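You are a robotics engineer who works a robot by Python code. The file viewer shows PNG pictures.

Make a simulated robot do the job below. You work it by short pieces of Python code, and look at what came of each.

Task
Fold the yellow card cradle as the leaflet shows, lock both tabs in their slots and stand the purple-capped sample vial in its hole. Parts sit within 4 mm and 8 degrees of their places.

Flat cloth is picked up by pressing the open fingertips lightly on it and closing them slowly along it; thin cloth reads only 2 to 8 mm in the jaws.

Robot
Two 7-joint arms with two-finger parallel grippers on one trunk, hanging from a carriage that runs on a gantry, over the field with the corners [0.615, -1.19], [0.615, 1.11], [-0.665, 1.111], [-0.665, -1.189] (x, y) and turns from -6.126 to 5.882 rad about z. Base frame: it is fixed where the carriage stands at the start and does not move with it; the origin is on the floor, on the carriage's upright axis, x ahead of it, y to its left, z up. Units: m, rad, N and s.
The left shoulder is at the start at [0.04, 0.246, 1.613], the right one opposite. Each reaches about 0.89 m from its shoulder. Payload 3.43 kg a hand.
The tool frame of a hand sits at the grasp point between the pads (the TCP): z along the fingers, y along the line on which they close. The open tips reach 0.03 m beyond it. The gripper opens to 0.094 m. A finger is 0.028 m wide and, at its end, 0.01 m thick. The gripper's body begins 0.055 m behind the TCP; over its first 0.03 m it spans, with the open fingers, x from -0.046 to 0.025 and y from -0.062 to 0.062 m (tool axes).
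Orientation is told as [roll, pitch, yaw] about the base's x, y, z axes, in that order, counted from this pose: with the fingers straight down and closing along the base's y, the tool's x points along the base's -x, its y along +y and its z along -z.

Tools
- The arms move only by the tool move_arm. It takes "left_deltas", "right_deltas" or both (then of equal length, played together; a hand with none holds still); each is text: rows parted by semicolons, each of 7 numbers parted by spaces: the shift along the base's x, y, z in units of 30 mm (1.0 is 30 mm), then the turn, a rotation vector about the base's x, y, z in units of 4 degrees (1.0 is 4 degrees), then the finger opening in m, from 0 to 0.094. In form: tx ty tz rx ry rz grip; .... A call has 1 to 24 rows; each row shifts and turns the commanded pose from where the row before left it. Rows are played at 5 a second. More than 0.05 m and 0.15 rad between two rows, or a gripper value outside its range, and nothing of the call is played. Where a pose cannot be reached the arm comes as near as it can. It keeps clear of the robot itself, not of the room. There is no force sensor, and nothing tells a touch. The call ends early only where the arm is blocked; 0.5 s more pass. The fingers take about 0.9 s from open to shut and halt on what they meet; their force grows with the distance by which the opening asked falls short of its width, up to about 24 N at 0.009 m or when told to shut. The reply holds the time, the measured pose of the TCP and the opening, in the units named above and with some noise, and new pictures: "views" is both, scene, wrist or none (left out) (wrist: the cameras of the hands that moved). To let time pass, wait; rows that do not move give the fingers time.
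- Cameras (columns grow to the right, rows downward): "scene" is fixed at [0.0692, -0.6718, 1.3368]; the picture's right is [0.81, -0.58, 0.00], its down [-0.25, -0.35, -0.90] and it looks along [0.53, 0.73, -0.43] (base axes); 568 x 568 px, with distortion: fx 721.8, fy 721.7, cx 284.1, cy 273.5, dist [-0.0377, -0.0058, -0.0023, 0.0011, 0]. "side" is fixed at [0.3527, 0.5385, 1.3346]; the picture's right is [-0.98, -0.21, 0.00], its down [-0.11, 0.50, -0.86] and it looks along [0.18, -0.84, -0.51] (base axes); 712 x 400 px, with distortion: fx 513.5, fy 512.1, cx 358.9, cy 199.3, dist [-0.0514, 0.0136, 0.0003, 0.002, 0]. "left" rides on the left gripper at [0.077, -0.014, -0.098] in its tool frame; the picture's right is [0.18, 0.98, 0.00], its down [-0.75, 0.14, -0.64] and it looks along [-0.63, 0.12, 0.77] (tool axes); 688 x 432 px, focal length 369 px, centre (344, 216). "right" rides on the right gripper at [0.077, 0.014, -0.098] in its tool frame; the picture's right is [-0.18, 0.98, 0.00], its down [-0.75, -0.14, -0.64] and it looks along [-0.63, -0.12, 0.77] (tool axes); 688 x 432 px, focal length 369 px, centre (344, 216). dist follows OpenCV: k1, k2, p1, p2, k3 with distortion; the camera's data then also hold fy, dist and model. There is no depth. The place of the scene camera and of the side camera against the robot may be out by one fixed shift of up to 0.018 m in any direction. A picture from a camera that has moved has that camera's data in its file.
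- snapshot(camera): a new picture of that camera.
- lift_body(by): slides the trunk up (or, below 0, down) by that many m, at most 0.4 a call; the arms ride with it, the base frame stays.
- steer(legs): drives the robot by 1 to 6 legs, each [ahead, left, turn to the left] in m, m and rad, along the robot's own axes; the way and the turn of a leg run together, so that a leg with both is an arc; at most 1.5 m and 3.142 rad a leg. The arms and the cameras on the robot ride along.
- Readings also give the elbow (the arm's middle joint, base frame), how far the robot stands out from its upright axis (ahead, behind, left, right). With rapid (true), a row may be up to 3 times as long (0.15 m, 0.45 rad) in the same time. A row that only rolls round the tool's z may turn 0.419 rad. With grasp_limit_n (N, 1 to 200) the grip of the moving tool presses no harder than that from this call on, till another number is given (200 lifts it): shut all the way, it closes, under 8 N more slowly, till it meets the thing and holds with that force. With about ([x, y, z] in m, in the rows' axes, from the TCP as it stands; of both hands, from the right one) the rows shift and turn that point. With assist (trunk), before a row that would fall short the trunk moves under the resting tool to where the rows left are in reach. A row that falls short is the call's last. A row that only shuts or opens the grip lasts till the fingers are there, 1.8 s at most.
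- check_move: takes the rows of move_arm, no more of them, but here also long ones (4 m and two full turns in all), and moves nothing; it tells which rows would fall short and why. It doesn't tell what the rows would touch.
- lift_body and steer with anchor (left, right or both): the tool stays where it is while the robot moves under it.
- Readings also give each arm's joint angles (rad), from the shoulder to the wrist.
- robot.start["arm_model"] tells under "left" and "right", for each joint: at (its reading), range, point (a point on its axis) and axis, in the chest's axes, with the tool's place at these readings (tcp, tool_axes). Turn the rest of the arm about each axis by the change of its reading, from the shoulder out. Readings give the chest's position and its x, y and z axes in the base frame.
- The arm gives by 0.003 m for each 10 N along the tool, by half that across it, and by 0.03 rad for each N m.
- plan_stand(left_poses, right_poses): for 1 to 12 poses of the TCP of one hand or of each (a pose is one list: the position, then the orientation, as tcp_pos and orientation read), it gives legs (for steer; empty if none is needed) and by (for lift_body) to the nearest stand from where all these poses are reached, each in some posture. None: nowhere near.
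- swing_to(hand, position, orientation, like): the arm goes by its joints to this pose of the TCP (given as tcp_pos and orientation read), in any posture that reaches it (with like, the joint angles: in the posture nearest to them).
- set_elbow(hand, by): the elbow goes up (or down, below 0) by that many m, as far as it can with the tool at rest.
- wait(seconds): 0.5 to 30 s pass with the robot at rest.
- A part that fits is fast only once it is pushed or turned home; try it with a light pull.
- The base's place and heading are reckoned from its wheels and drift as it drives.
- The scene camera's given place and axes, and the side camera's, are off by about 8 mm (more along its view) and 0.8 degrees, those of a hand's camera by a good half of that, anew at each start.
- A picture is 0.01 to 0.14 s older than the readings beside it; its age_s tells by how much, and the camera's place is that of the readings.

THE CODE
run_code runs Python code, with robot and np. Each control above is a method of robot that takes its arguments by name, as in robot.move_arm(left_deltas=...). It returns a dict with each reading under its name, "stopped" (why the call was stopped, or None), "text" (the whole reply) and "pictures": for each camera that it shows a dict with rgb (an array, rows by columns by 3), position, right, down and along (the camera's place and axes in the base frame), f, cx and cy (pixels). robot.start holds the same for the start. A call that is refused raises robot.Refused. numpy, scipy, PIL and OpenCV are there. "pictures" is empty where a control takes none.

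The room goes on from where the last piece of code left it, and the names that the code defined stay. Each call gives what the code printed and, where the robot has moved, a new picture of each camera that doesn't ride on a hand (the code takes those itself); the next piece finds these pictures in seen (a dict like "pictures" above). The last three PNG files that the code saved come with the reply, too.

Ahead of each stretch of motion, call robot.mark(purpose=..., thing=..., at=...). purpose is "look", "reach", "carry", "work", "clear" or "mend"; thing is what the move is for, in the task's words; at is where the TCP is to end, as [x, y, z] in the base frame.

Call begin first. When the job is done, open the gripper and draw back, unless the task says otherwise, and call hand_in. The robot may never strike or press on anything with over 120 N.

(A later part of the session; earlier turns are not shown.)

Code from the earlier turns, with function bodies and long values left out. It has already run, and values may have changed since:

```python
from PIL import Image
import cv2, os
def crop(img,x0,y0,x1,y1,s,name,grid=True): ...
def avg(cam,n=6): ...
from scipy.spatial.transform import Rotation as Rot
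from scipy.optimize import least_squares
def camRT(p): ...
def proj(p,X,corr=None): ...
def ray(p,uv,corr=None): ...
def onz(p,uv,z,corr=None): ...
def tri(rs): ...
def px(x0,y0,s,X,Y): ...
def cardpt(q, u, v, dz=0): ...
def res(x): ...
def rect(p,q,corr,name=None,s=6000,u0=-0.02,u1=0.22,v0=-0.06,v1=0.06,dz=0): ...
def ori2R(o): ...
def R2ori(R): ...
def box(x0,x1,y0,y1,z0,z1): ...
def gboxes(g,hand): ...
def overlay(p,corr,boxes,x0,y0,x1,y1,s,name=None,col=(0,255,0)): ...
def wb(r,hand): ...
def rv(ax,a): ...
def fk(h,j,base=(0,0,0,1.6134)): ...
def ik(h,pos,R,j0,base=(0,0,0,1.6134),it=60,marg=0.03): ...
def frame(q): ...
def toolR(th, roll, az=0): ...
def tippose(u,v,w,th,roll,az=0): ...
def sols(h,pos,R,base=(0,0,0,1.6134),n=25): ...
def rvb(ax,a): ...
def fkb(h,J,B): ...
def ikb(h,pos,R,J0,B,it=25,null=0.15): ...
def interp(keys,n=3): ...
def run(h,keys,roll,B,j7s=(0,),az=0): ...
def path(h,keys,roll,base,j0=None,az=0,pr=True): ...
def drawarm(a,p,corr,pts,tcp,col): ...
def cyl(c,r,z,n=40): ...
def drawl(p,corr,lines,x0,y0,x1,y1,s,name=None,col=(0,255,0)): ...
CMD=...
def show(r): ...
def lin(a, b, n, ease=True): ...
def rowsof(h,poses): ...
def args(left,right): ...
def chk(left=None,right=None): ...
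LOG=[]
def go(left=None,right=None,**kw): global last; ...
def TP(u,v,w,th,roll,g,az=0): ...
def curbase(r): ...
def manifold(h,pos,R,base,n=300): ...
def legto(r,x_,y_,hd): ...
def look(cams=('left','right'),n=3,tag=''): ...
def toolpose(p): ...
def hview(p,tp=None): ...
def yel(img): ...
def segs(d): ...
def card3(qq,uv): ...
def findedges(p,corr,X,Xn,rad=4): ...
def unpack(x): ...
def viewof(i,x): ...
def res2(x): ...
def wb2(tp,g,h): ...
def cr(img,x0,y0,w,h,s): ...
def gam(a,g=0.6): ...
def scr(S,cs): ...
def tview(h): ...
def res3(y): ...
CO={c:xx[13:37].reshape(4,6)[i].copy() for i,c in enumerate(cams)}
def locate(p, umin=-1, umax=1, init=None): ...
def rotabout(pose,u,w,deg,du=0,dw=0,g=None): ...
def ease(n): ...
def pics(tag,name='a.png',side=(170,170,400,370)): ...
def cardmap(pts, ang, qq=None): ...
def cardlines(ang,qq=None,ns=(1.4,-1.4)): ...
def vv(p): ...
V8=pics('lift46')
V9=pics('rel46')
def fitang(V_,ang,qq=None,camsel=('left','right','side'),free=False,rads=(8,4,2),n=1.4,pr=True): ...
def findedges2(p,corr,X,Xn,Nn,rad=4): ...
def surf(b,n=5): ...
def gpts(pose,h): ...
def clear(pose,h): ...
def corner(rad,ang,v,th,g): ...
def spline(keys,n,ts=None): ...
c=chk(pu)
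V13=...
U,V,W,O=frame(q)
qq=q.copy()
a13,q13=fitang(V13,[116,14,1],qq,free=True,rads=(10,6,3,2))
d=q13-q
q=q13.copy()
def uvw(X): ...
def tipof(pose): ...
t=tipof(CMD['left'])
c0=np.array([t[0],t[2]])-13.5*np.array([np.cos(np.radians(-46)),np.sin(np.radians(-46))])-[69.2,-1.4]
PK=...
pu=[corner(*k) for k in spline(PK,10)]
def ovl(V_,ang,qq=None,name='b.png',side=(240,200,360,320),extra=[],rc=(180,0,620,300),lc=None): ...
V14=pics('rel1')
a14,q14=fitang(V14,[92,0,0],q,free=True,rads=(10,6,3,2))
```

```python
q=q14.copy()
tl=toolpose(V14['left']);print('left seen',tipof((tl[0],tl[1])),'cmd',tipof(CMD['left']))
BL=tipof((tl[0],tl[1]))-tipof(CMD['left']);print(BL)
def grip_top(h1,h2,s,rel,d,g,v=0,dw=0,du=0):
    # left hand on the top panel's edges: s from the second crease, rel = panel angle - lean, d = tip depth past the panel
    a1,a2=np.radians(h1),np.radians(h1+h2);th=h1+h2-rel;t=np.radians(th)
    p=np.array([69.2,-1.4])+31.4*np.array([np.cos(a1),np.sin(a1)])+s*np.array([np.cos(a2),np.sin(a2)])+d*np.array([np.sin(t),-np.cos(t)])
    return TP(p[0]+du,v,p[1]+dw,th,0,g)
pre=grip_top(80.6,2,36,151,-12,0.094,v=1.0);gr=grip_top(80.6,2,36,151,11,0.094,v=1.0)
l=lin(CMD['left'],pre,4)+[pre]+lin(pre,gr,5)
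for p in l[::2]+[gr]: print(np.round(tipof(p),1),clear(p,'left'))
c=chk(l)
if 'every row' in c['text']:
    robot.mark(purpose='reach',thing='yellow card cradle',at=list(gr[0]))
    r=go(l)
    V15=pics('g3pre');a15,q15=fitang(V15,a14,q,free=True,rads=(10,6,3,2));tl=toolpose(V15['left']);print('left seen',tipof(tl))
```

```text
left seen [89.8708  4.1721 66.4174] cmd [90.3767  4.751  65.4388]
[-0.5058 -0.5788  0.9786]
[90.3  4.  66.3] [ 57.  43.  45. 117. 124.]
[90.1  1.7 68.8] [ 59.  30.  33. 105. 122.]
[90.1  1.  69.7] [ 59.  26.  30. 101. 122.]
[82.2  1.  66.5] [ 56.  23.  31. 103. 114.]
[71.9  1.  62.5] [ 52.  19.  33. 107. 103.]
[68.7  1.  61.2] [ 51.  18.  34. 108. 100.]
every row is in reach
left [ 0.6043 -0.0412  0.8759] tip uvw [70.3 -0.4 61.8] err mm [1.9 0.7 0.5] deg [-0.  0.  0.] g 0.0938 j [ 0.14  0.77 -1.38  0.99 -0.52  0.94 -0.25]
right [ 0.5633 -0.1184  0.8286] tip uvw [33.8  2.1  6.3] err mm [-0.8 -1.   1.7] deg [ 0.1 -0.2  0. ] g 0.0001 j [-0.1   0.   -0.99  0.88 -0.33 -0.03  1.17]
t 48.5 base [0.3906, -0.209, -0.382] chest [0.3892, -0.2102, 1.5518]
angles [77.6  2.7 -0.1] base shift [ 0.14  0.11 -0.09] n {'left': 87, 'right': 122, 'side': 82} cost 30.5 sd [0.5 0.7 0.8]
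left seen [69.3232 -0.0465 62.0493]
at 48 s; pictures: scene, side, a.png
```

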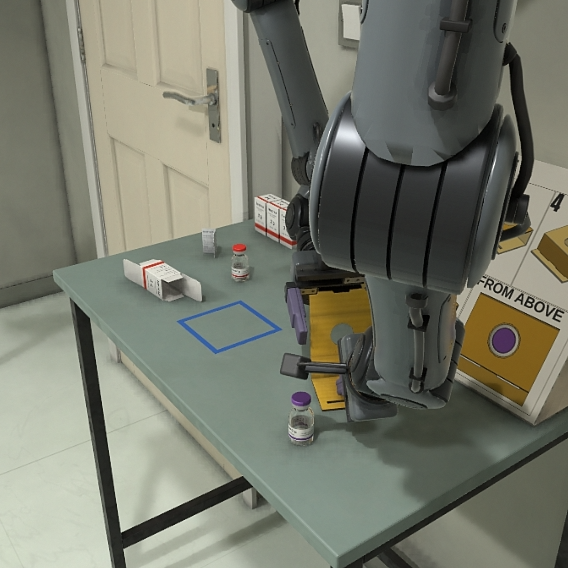

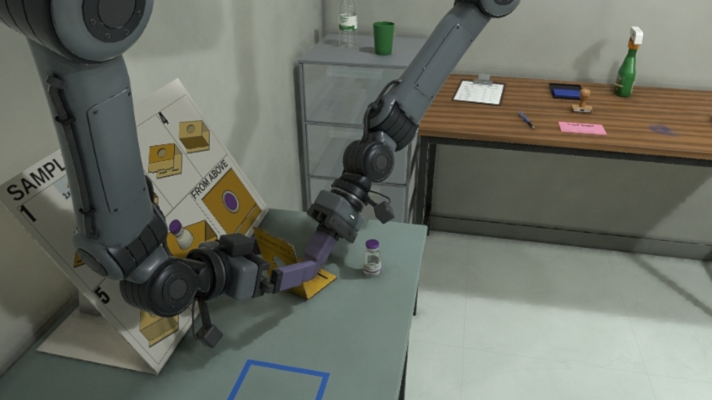

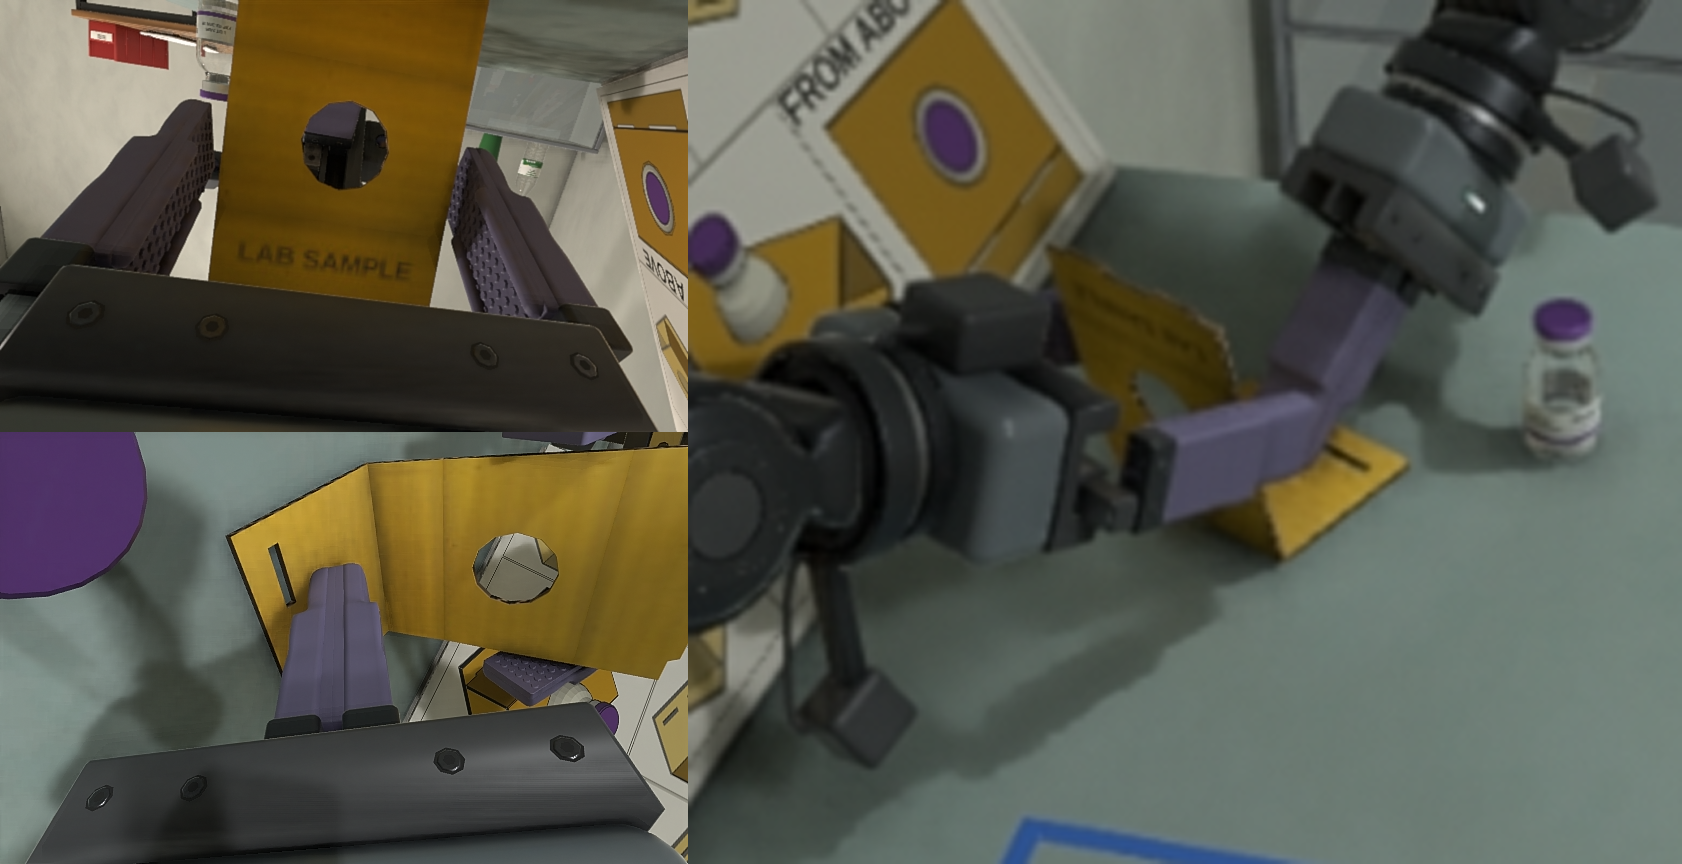

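```python
def flow(a,b,pts,w=14):
    A=cv2.cvtColor(a,cv2.COLOR_RGB2GRAY).astype(np.float32);B=cv2.cvtColor(b,cv2.COLOR_RGB2GRAY).astype(np.float32);out=[]
    for x_,y_ in pts:
        T=A[y_-w:y_+w,x_-w:x_+w];M=np.array([[1,0,x_-w],[0,1,y_-w]],np.float32)
        try: cc,M=cv2.findTransformECC(T,B,M,cv2.MOTION_TRANSLATION,(3,100,1e-5),None,1);out.append((M[0,2]-x_+w,M[1,2]-y_+w,cc))
        except Exception as e: out.append((np.nan,np.nan,0))
    return np.array(out)
pts=[(240,68),(41,120),(485,60),(612,55),(517,84),(600,258),(640,185)]
fl=flow(V8['left']['rgb'],V9['left']['rgb'],pts);print(fl)
p=hview(V9['left']);X=[]
for uv_ in pts:
    t_,d_=ray(p,uv_,CO['left'])
    X.append(t_+d_*(0.8003-t_[2])/d_[2] if uv_[0]<400 else t_+d_*((0.7048-t_[0])*0.873+(t_[2]-0.8036)*0.488)/(d_[0]*0.873-d_[2]*0.488))
X=np.array(X);t9,R9=toolpose(V9['left'])
def f(z): return np.r_[((proj(hview(V9['left'],(t9+R9@z[:3]/1000,R9@Rot.from_rotvec(z[3:]/1000).as_matrix())),X,CO['left'])-proj(p,X,CO['left']))+fl[:,:2]).ravel()/0.1,z/5]
s=least_squares(f,np.zeros(6));print('held minus free, tool axes mm / mrad',s.x,np.sqrt(np.diag(np.linalg.inv(s.jac.T@s.jac))))
for L_ in LOG: print(L_['t'],L_['chest position'],L_['chest axes'][2],L_['right_joint angles'])
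```

```text
[[ 0.0316  0.5779  0.9949]
 [ 0.8722  0.7666  0.9946]
 [-0.9649  0.0016  0.9996]
 [-1.7813 -0.0532  0.999 ]
 [-1.0435 -0.1228  0.9994]
 [-1.2173 -1.2617  0.9928]
 [-1.6744 -1.0076  0.9864]]
held minus free, tool axes mm / mrad [-0.417   0.2174  0.7479  2.5642 -0.1441 -1.289 ] [0.0645 0.0864 0.0367 0.5305 0.7076 0.3043]
6.3 [0.0004, 0.0003, 1.5543] [0.0, 0.0, 1.0] [0.476, -0.173, 0.93, 0.646, -0.695, -1.018, 0.26]
23.4 [0.3906, -0.2093, 1.5531] [0.0001, 0.0, 1.0] [-0.166, 0.103, -0.976, 1.108, -0.332, -0.14, 1.21]
25.0 [0.3907, -0.2093, 1.5532] [0.0, -0.0001, 1.0] [-0.099, -0.003, -0.988, 0.867, -0.326, -0.028, 1.171]
26.1 [0.3906, -0.2092, 1.5531] [0.0001, -0.0002, 1.0] [-0.099, -0.002, -0.988, 0.869, -0.326, -0.028, 1.171]
28.1 [0.3907, -0.2093, 1.5532] [0.0, 0.0, 1.0] [-0.098, -0.003, -0.988, 0.867, -0.326, -0.026, 1.171]
30.1 [0.3909, -0.2093, 1.5532] [-0.0003, -0.0001, 1.0] [-0.098, -0.003, -0.988, 0.866, -0.328, -0.026, 1.171]
31.1 [0.3907, -0.2093, 1.5532] [0.0, -0.0001, 1.0] [-0.098, -0.003, -0.99, 0.866, -0.328, -0.024, 1.169]
35.6 [0.3907, -0.2093, 1.5532] [0.0, 0.0, 1.0] [-0.098, -0.003, -0.988, 0.866, -0.326, -0.026, 1.171]
38.4 [0.3906, -0.2095, 1.5538] [-0.0003, -0.0008, 1.0] [-0.099, 0.0, -0.988, 0.871, -0.325, -0.03, 1.171]
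43.7 [0.3892, -0.2103, 1.5518] [0.0, 0.0002, 1.0] [-0.101, 0.003, -0.986, 0.88, -0.328, -0.031, 1.171]
45.9 [0.3892, -0.2104, 1.5517] [0.0, 0.0003, 1.0] [-0.101, 0.002, -0.988, 0.878, -0.328, -0.033, 1.171]
48.5 [0.3892, -0.2102, 1.5518] [0.0, 0.0002, 1.0] [-0.101, 0.002, -0.988, 0.878, -0.326, -0.033, 1.171]
at 48 s; pictures: none, as the robot has not moved
```

```python
robot.mark(purpose='reach',thing='yellow card cradle',at=list(CMD['left'][0]))
r=go([(CMD['left'][0],CMD['left'][1],0.072)],grasp_limit_n=200)
t=tipof(CMD['right']);print(t)
rr=[TP(u,v,w,th,-90,0) for u,v,w,th in [(t[0],t[1],8.5,50),(32,1.5,12,51),(25,0.7,12.5,53),(19,0,12,55),(18,0,8.5,55),(18,0,5.5,55),(18,0,4.0,55)]]
print(clear(rr[-1],'right'))
c=chk(None,rr)
if 'every row' in c['text']:
    robot.mark(purpose='reach',thing='yellow card cradle',at=list(rr[-1][0]))
    r=go(None,rr)
    V16=pics('g3');a16,q16=fitang(V16,a15,q,free=True,rads=(10,6,3,2));tl=toolpose(V16['left']);print('left seen',tipof(tl),'right',tipof(toolpose(V16['right'])))
```

```text
left [ 0.6047 -0.0415  0.8759] tip uvw [70.2 -0.9 61.8] err mm [2.3 0.4 0.5] deg [-0.   0.  -0.1] g 0.0835 j [ 0.14  0.77 -1.38  0.99 -0.52  0.94 -0.24]
right [ 0.5646 -0.1183  0.8295] tip uvw [34.5  1.   7.2] err mm [ 0.5 -0.9  2.6] deg [ 0.1 -0.2  0. ] g 0.0001 j [-0.1   0.   -0.99  0.88 -0.33 -0.03  1.17]
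t 49.2 base [0.3906, -0.209, -0.382] chest [0.3893, -0.2102, 1.5518]
[34.9889  1.8374  4.5   ]
[ -1.  15. 108. 363.  26.]
every row is in reach
left [ 0.6043 -0.0413  0.876 ] tip uvw [70.2 -0.4 61.9] err mm [1.9 0.6 0.6] deg [-0.   0.  -0.1] g 0.0834 j [ 0.14  0.77 -1.38  0.99 -0.52  0.94 -0.25]
right [ 0.5578 -0.1362  0.8285] tip uvw [17.  -0.7  8.2] err mm [ 0.2 -1.3  4.2] deg [ 0.1 -0.   0. ] g 0.0001 j [-0.09  0.03 -0.97  0.84 -0.39  0.11  1.16]
t 50.8 base [0.3906, -0.209, -0.382] chest [0.3892, -0.2102, 1.5519]
angles [78.6  1.6  0.2] base shift [-0.19  0.71  0.22] n {'left': 71, 'right': 100, 'side': 75} cost 28.0 sd [0.6 1.  1.1]
left seen [69.2493 -0.0542 62.1527] right [17.8513 -0.0779  7.1373]
at 51 s; pictures: scene, side, a.png
```

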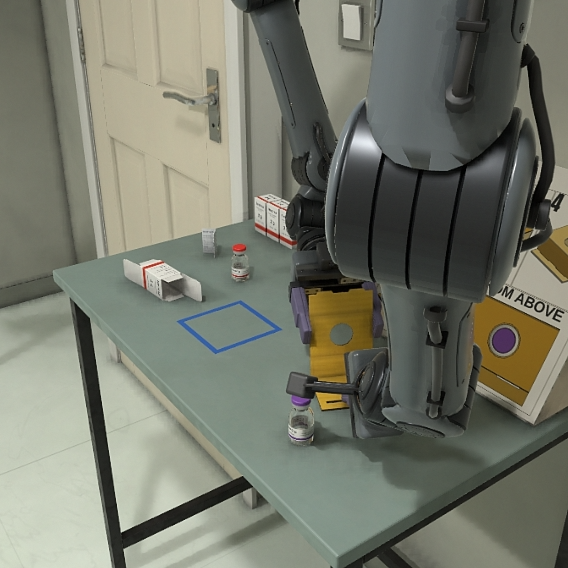

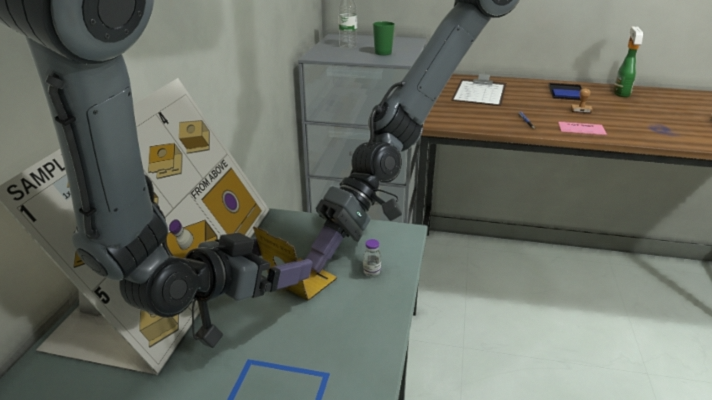

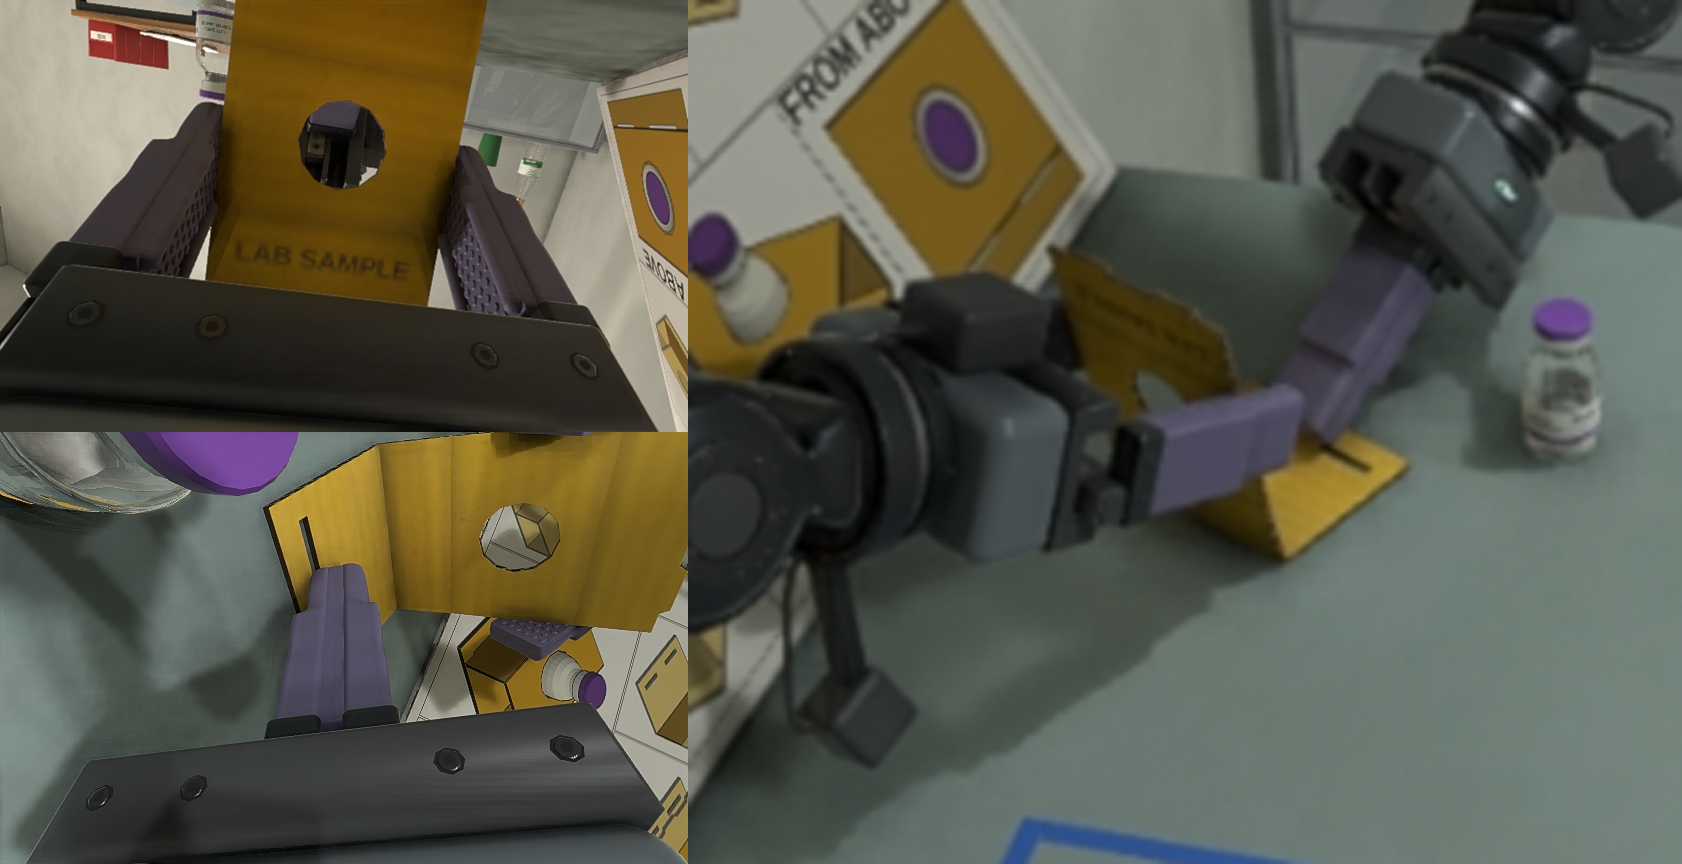

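```python
q=q16.copy()
def topframe(h1,h2):
    a1=np.radians(h1);return np.array([69.2,-1.4])+31.4*np.array([np.cos(a1),np.sin(a1)]),h1+h2
def R2(d): a=np.radians(d);return np.array([[np.cos(a),-np.sin(a)],[np.sin(a),np.cos(a)]])
def thetaof(R): U,V,W,O=frame(q);z=R[:,2];return np.degrees(np.arctan2(z@U,-z@W))
def setgrip(V_,ang):
    tl=toolpose(V_['left']);t=tipof(tl);o,ph=topframe(ang[0],ang[1])
    G_=dict(loc=R2(-ph)@(t[[0,2]]-o),rel=ph-thetaof(tl[1]),bias=t-tipof(CMD['left']),dth=thetaof(tl[1])-thetaof(CMD['left'][1]),v=tipof(CMD['left'])[1]);print(G_);return G_
def hold(G_,h1,h2,press=0,g=0.072,du=0,dw=0):
    o,ph=topframe(h1,h2);a1=np.radians(h1);p=o+R2(ph)@G_['loc']-press*np.array([np.cos(a1),np.sin(a1)])-G_['bias'][[0,2]]
    return TP(p[0]+du,G_['v'],p[1]+dw,ph-G_['rel']-G_['dth'],0,g)
GA=setgrip(V16,[78.3,1.9])
l=[hold(GA,*k) for k in spline([(78.3,1.9,0),(88,5,.3),(105,10,.6),(122,14,.7),(132,15,.7)],15,[0,1,2,3,4.2])]
for p in l[::3]+[l[-1]]: print(np.round(tipof(p),1),round(thetaof(p[1])),clear(p,'left'))
c=chk(l)
if 'every row' in c['text']:
    robot.mark(purpose='work',thing='yellow card cradle',at=list(l[-1][0]))
    r=go(l)
    V17=pics('over1b');a17,q17=fitang(V17,[132,15,0],q,free=True,rads=(10,6,3,2));setgrip(V17,a17);ovl(V17,a17,q17)
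```

```text
{'loc': array([31.1563, 12.358 ]), 'rel': np.float64(148.5770620634778), 'bias': array([ 0.5095, -1.0553,  0.9236]), 'dth': np.float64(0.022891091361614713), 'v': np.float64(0.3607250413222191)}
[65.5  0.4 61. ] -66 [ 51.  25.  41. 118.  99.]
[53.8  0.4 58.7] -53 [ 50.  60.  69. 162.  85.]
[37.1  0.4 50.9] -34 [ 46. 101.  92. 198.  65.]
[23.4  0.4 38.9] -16 [ 38. 117.  93. 246.  51.]
[17.2  0.4 30.4] -5 [ 32. 116.  92. 276.  43.]
[15.3  0.4 27.1] -2 [ 29. 114.  92. 287.  40.]
every row is in reach
left [ 0.5676 -0.1144  0.8598] tip uvw [14.9 -0.4 26.7] err mm [ 0.5 -0.7 -0.4] deg [ 0.  -0.  -0.3] g 0.0834 j [ 0.03  0.68 -1.31  1.66 -0.35 -0.95  0.01]
right [ 0.5581 -0.1358  0.8285] tip uvw [16.9 -1.4  8.3] err mm [ 0.5 -0.9  4.2] deg [ 0.1 -0.2  0. ] g 0.0001 j [-0.09  0.03 -0.97  0.84 -0.39  0.11  1.16]
t 54.1 base [0.3906, -0.209, -0.382] chest [0.3892, -0.2102, 1.5517]
angles [131.5  17.7  -8. ] base shift [ 0.35  0.26 -0.45] n {'left': 71, 'right': 39, 'side': 94} cost 33.6 sd [0.5 0.9 1.8]
{'loc': array([31.6606, 12.8107]), 'rel': np.float64(150.71170327554947), 'bias': array([-0.6568, -0.4336,  0.222 ]), 'dth': np.float64(0.08842659791005536), 'v': np.float64(0.36072504132220334)}
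at 54 s; pictures: scene, side, a.png, b.png
```

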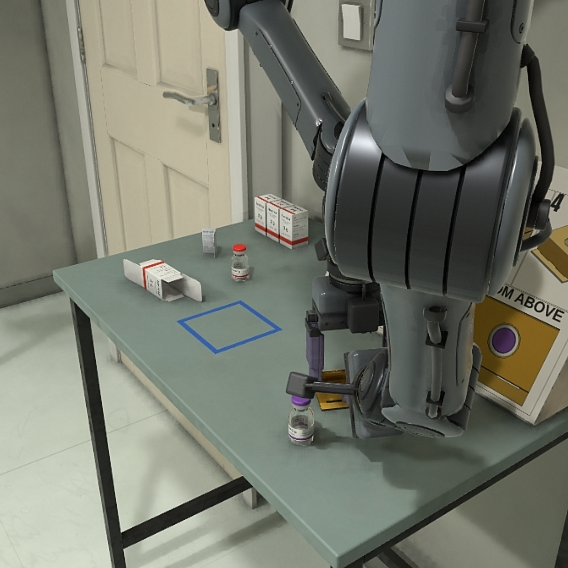

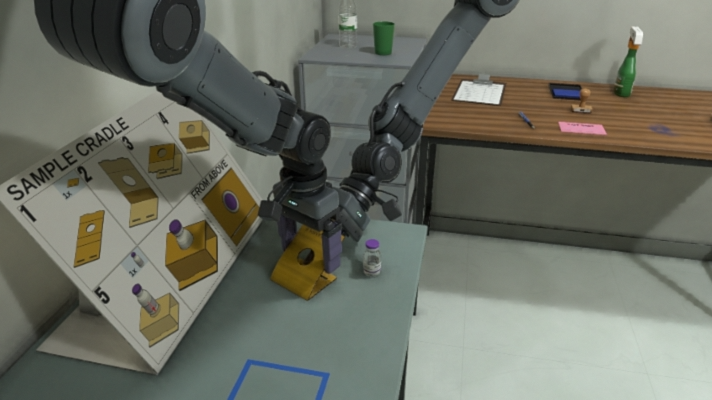

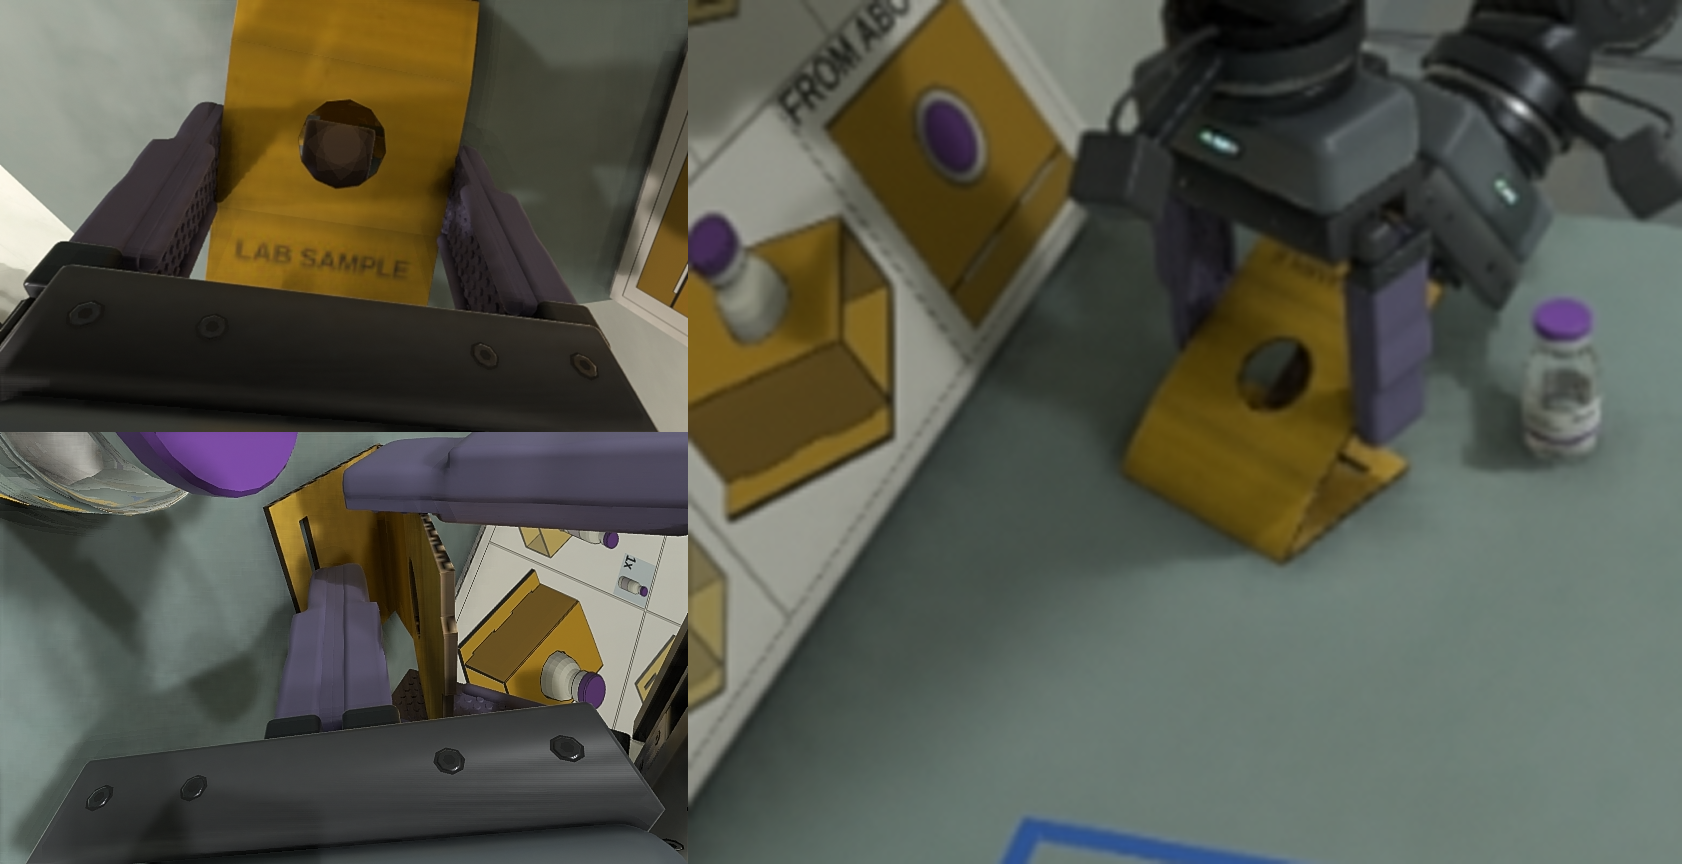

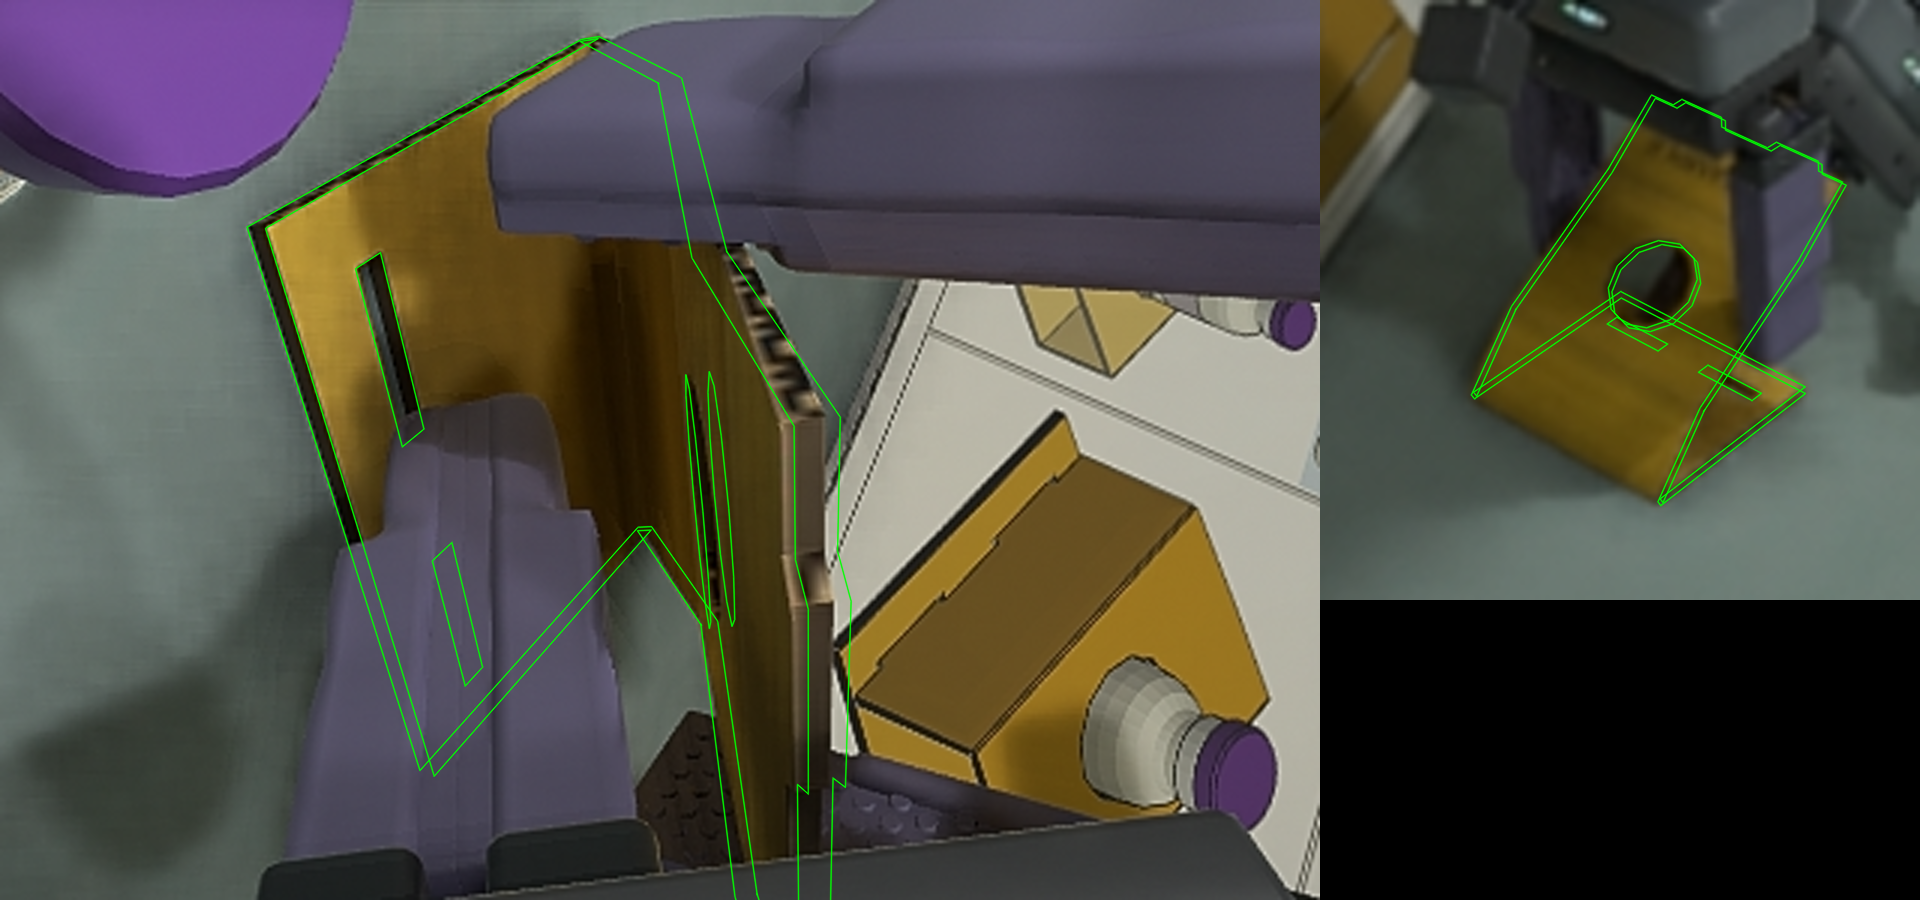

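```python
GA['bias']=np.array([-0.2,-0.5,0.4])
l=[hold(GA,*k) for k in spline([(132,15,.9),(120,27,1),(104,45,1.3),(90,65,1.6)],11,[0,1,2,3.2])]
c=chk(l)
if 'every row' in c['text']:
    robot.mark(purpose='work',thing='yellow card cradle',at=list(l[-1][0]))
    r=go(l)
    V18=pics('fold2a');a18,q18=fitang(V18,[90,65,0],q,free=True,rads=(10,6,3,2));setgrip(V18,a18);ovl(V18,a18,q18)
    print(flow(V17['left']['rgb'],V18['left']['rgb'],[(300,145),(385,145),(270,257),(390,266)]))
```

```text
every row is in reach
STOPPED stopped in row 6 (right hand): the arm was blocked; the commanded pose is now the measured one
left [ 0.5707 -0.1082  0.8661] tip uvw [21.6 -0.5 33. ] err mm [-3.6 -9.3  3.2] deg [-7.6  3.7  0. ] g 0.0834 j [ 0.02  0.7  -1.3   1.68 -0.35 -0.94  0.02]
right [ 0.5588 -0.1348  0.8289] tip uvw [18.2 -1.6  8.7] err mm [1.2 0.1 4.6] deg [ 0.2 -0.2  0. ] g 0.0001 j [-0.09  0.04 -0.97  0.84 -0.39  0.1   1.16]
t 55.7 base [0.3906, -0.209, -0.382] chest [0.3893, -0.21, 1.5517]
angles [125.4  21.1   8.4] base shift [ 2.72  4.86 -1.36] n {'left': 54, 'right': 42, 'side': 92} cost 46.2 sd [0.8 1.3 2. ]
{'loc': array([29.4601,  8.7582]), 'rel': np.float64(148.53786452293446), 'bias': array([-14.307 ,  -0.6286,   3.2239]), 'dth': np.float64(-8.495148613177648), 'v': np.float64(0.36072504132216865)}
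[[ 2.1956 -5.5354  0.9501]
 [ 0.2508 -0.2477  0.9484]
 [-0.006  -0.045   0.9934]
 [-0.0127 -0.062   0.9968]]
at 56 s; pictures: scene, side, a.png, b.png
```

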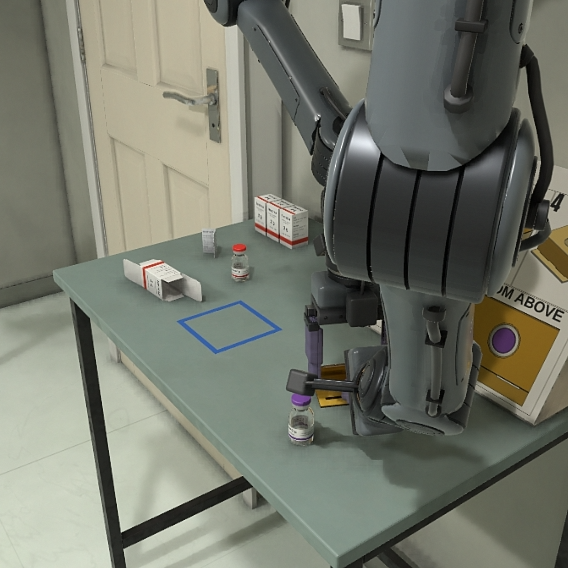

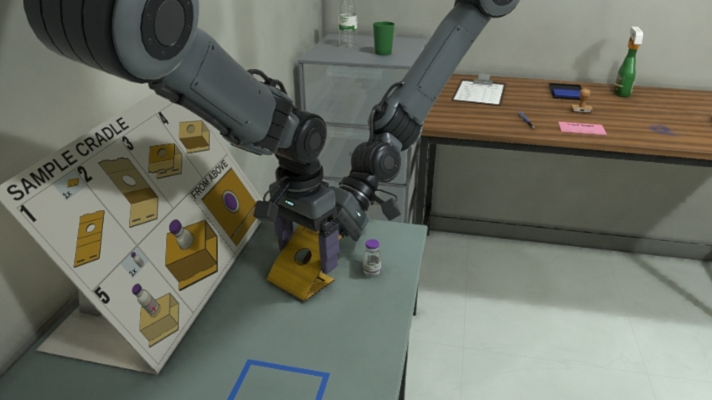

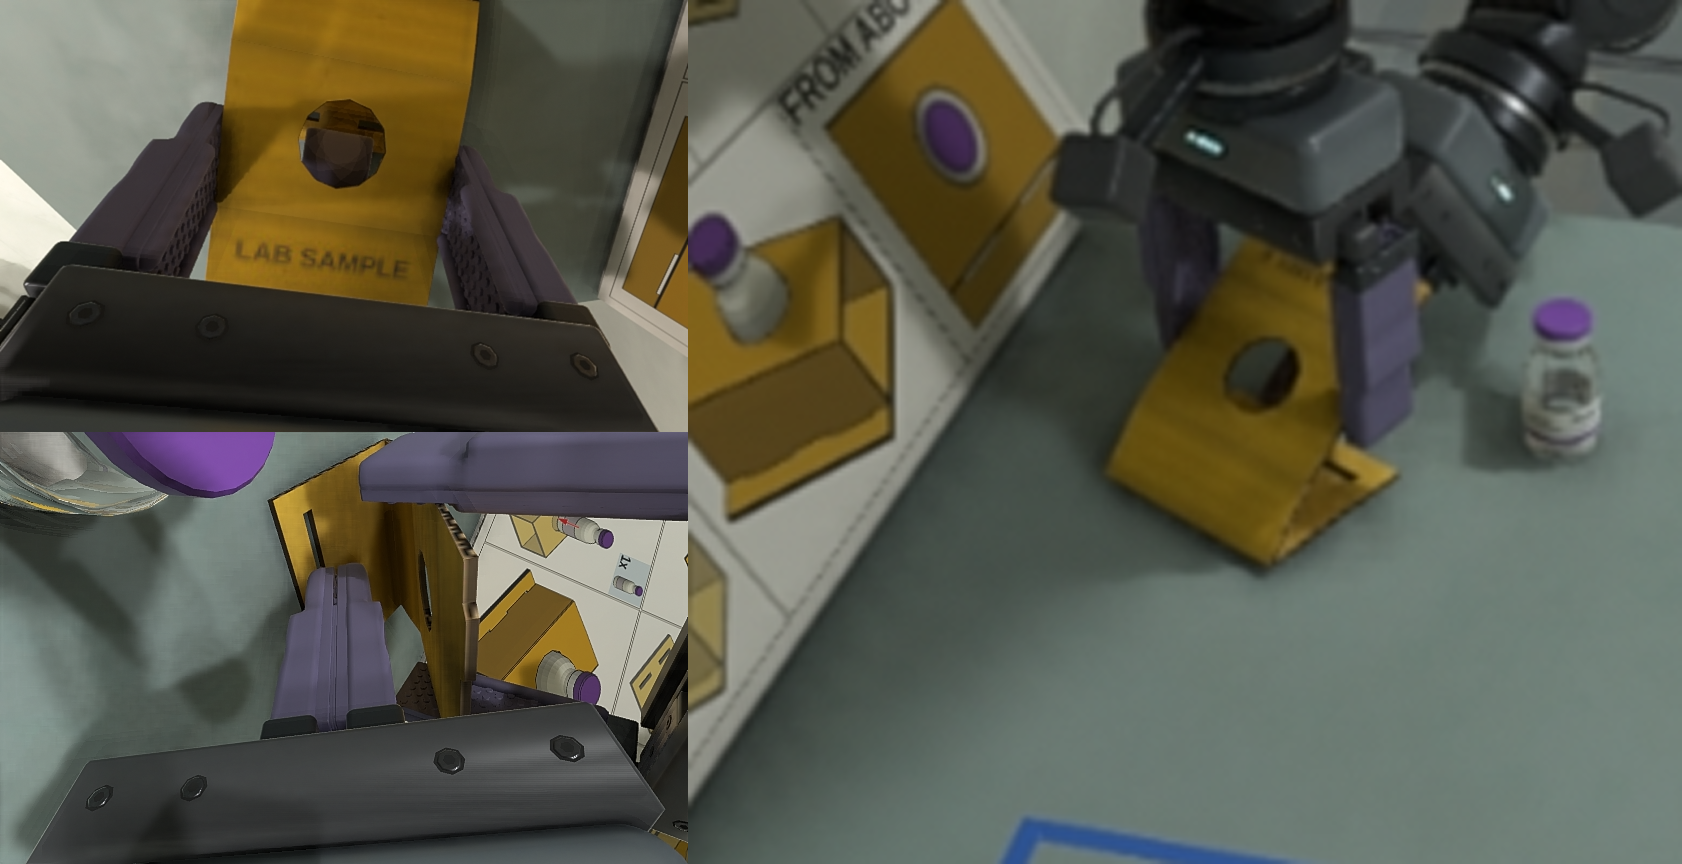

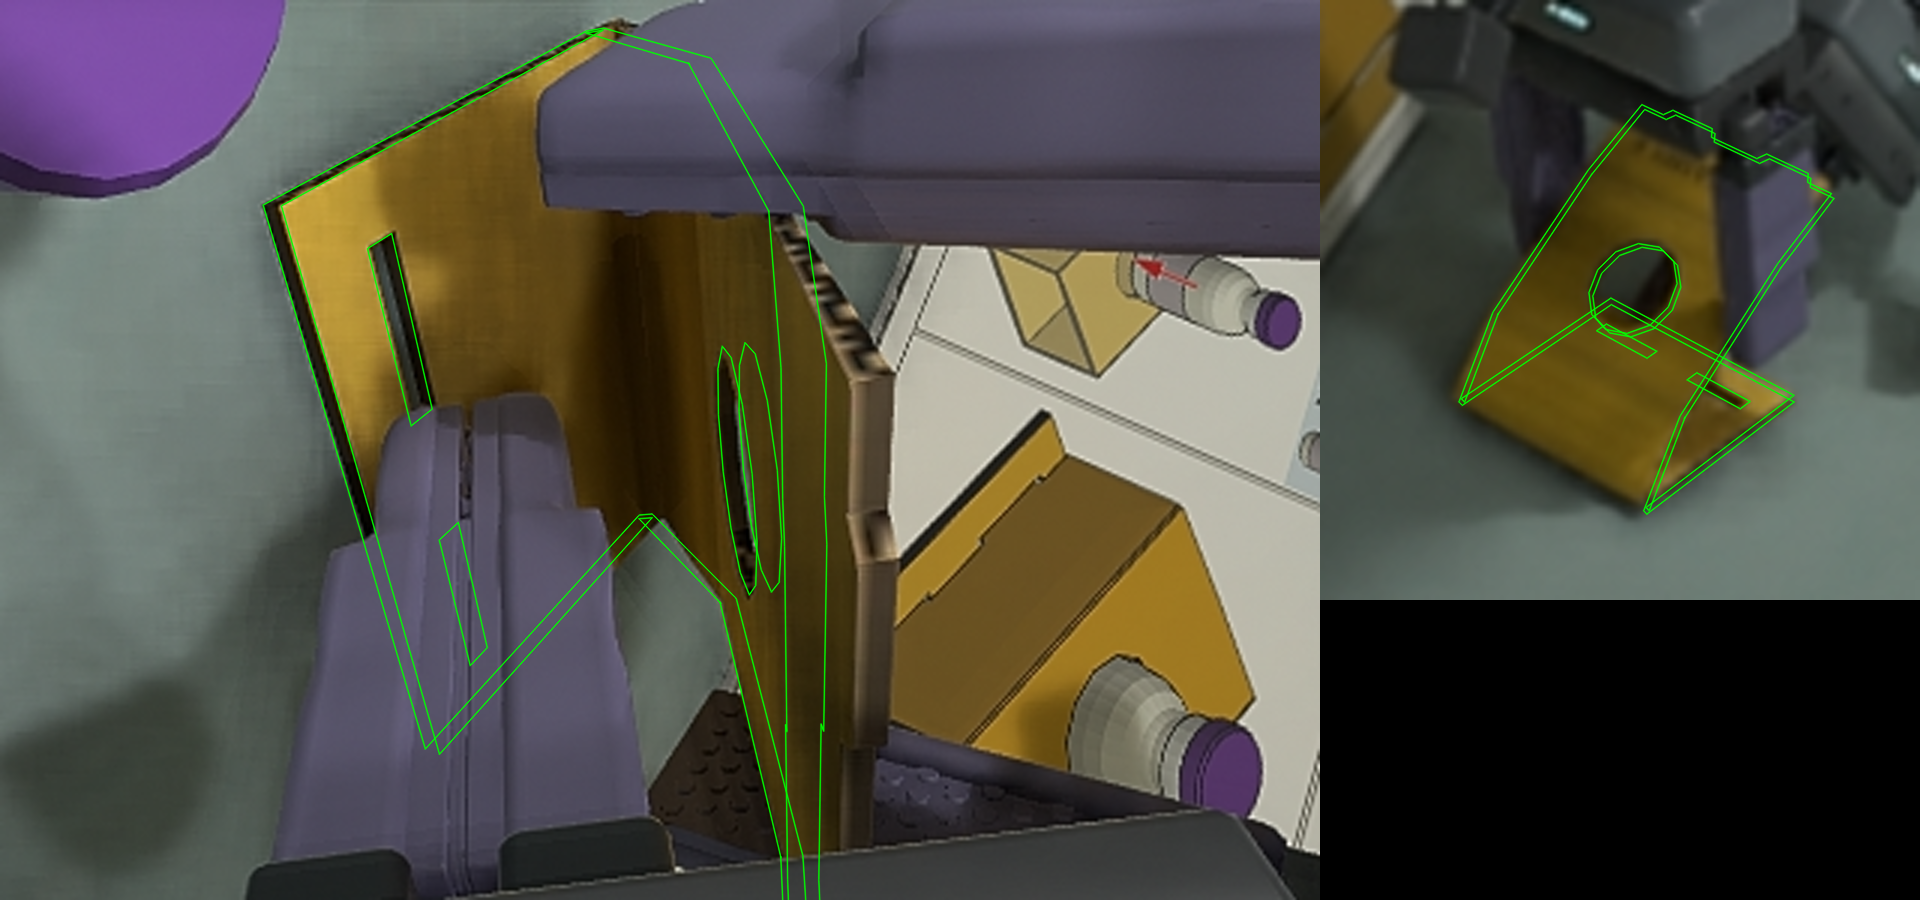

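```python
print(r['text'][:1500])
r=robot.wait(seconds=0.5);last=r;show(r)
V19=pics('after_block')
for h in('left','right'): tl=toolpose(V19[h]);print(h,tipof(tl),thetaof(tl[1]))
qq=q.copy();U,V,W,O=frame(q);qq[:2]+=0.005*U[:2]
a19,q19=fitang(V19,[125,21,0],qq,free=True,rads=(8,5,3,2));d=q19-q;print('shift uv',d[:2]@U[:2]*1000,d[:2]@V[:2]*1000,np.degrees(d[2]));ovl(V19,a19,q19)
```

```text
t: 55.7
left_tcp_pos: [0.5707, -0.1082, 0.8661]
left_orientation: [0.0, -0.036, -2.026]
left_grip_width: 0.0834
left_joint angles: [0.024, 0.705, -1.3, 1.681, -0.354, -0.935, 0.017]
left_elbow: [0.6064, 0.1807, 1.274]
right_tcp_pos: [0.5588, -0.1348, 0.8289]
right_orientation: [0.965, -0.002, -0.458]
right_grip_width: 0.0001
right_joint angles: [-0.089, 0.035, -0.972, 0.843, -0.393, 0.105, 1.164]
right_elbow: [0.3288, -0.4385, 1.21]
left joints allow a turn about the tool's z of: [4.014, -3.665]
trunk travel left (down, up): [-0.706, 0.075]
robot x, y, heading: [0.3906, -0.209, -0.382]
stands out: [0.274, 0.094, 0.521, 0.318]
chest position: [0.3893, -0.21, 1.5517]
chest axes: [[0.9269, -0.3753, 0.0001], [0.3753, 0.9269, 0.0002], [-0.0002, -0.0002, 1.0]]
stopped in row 6 (right hand): the arm was blocked; the commanded pose is now the measured one
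left [ 0.5705 -0.1085  0.8662] tip uvw [21.2 -0.4 33.1] err mm [-3.8 -9.6  3.3] deg [-7.6  3.7  0. ] g 0.0834 j [ 0.02  0.7  -1.3   1.68 -0.35 -0.94  0.02]
right [ 0.5586 -0.1349  0.8289] tip uvw [18.  -1.4  8.7] err mm [1.  0.  4.6] deg [ 0.2 -0.2  0. ] g 0.0001 j [-0.09  0.04 -0.97  0.84 -0.39  0.1   1.16]
t 56.2 base [0.3906, -0.209, -0.382] chest [0.3893, -0.2101, 1.5517]
left [21.2336 -0.2305 33.2884] -2.09216652854361
right [18.7101 -1.3566  8.8286] 55.35318383806791
angles [125.4  21.8  -4.1] base shift [ 0.58 -0.17 -0.42] n {'left': 68, 'right': 47, 'side': 91} cost 61.3 sd [0.6 0.9 1. ]
shift uv 5.10149448006822 -0.5973288071273247 -0.24171282301096397
at 56 s; pictures: scene, side, a.png, b.png
```

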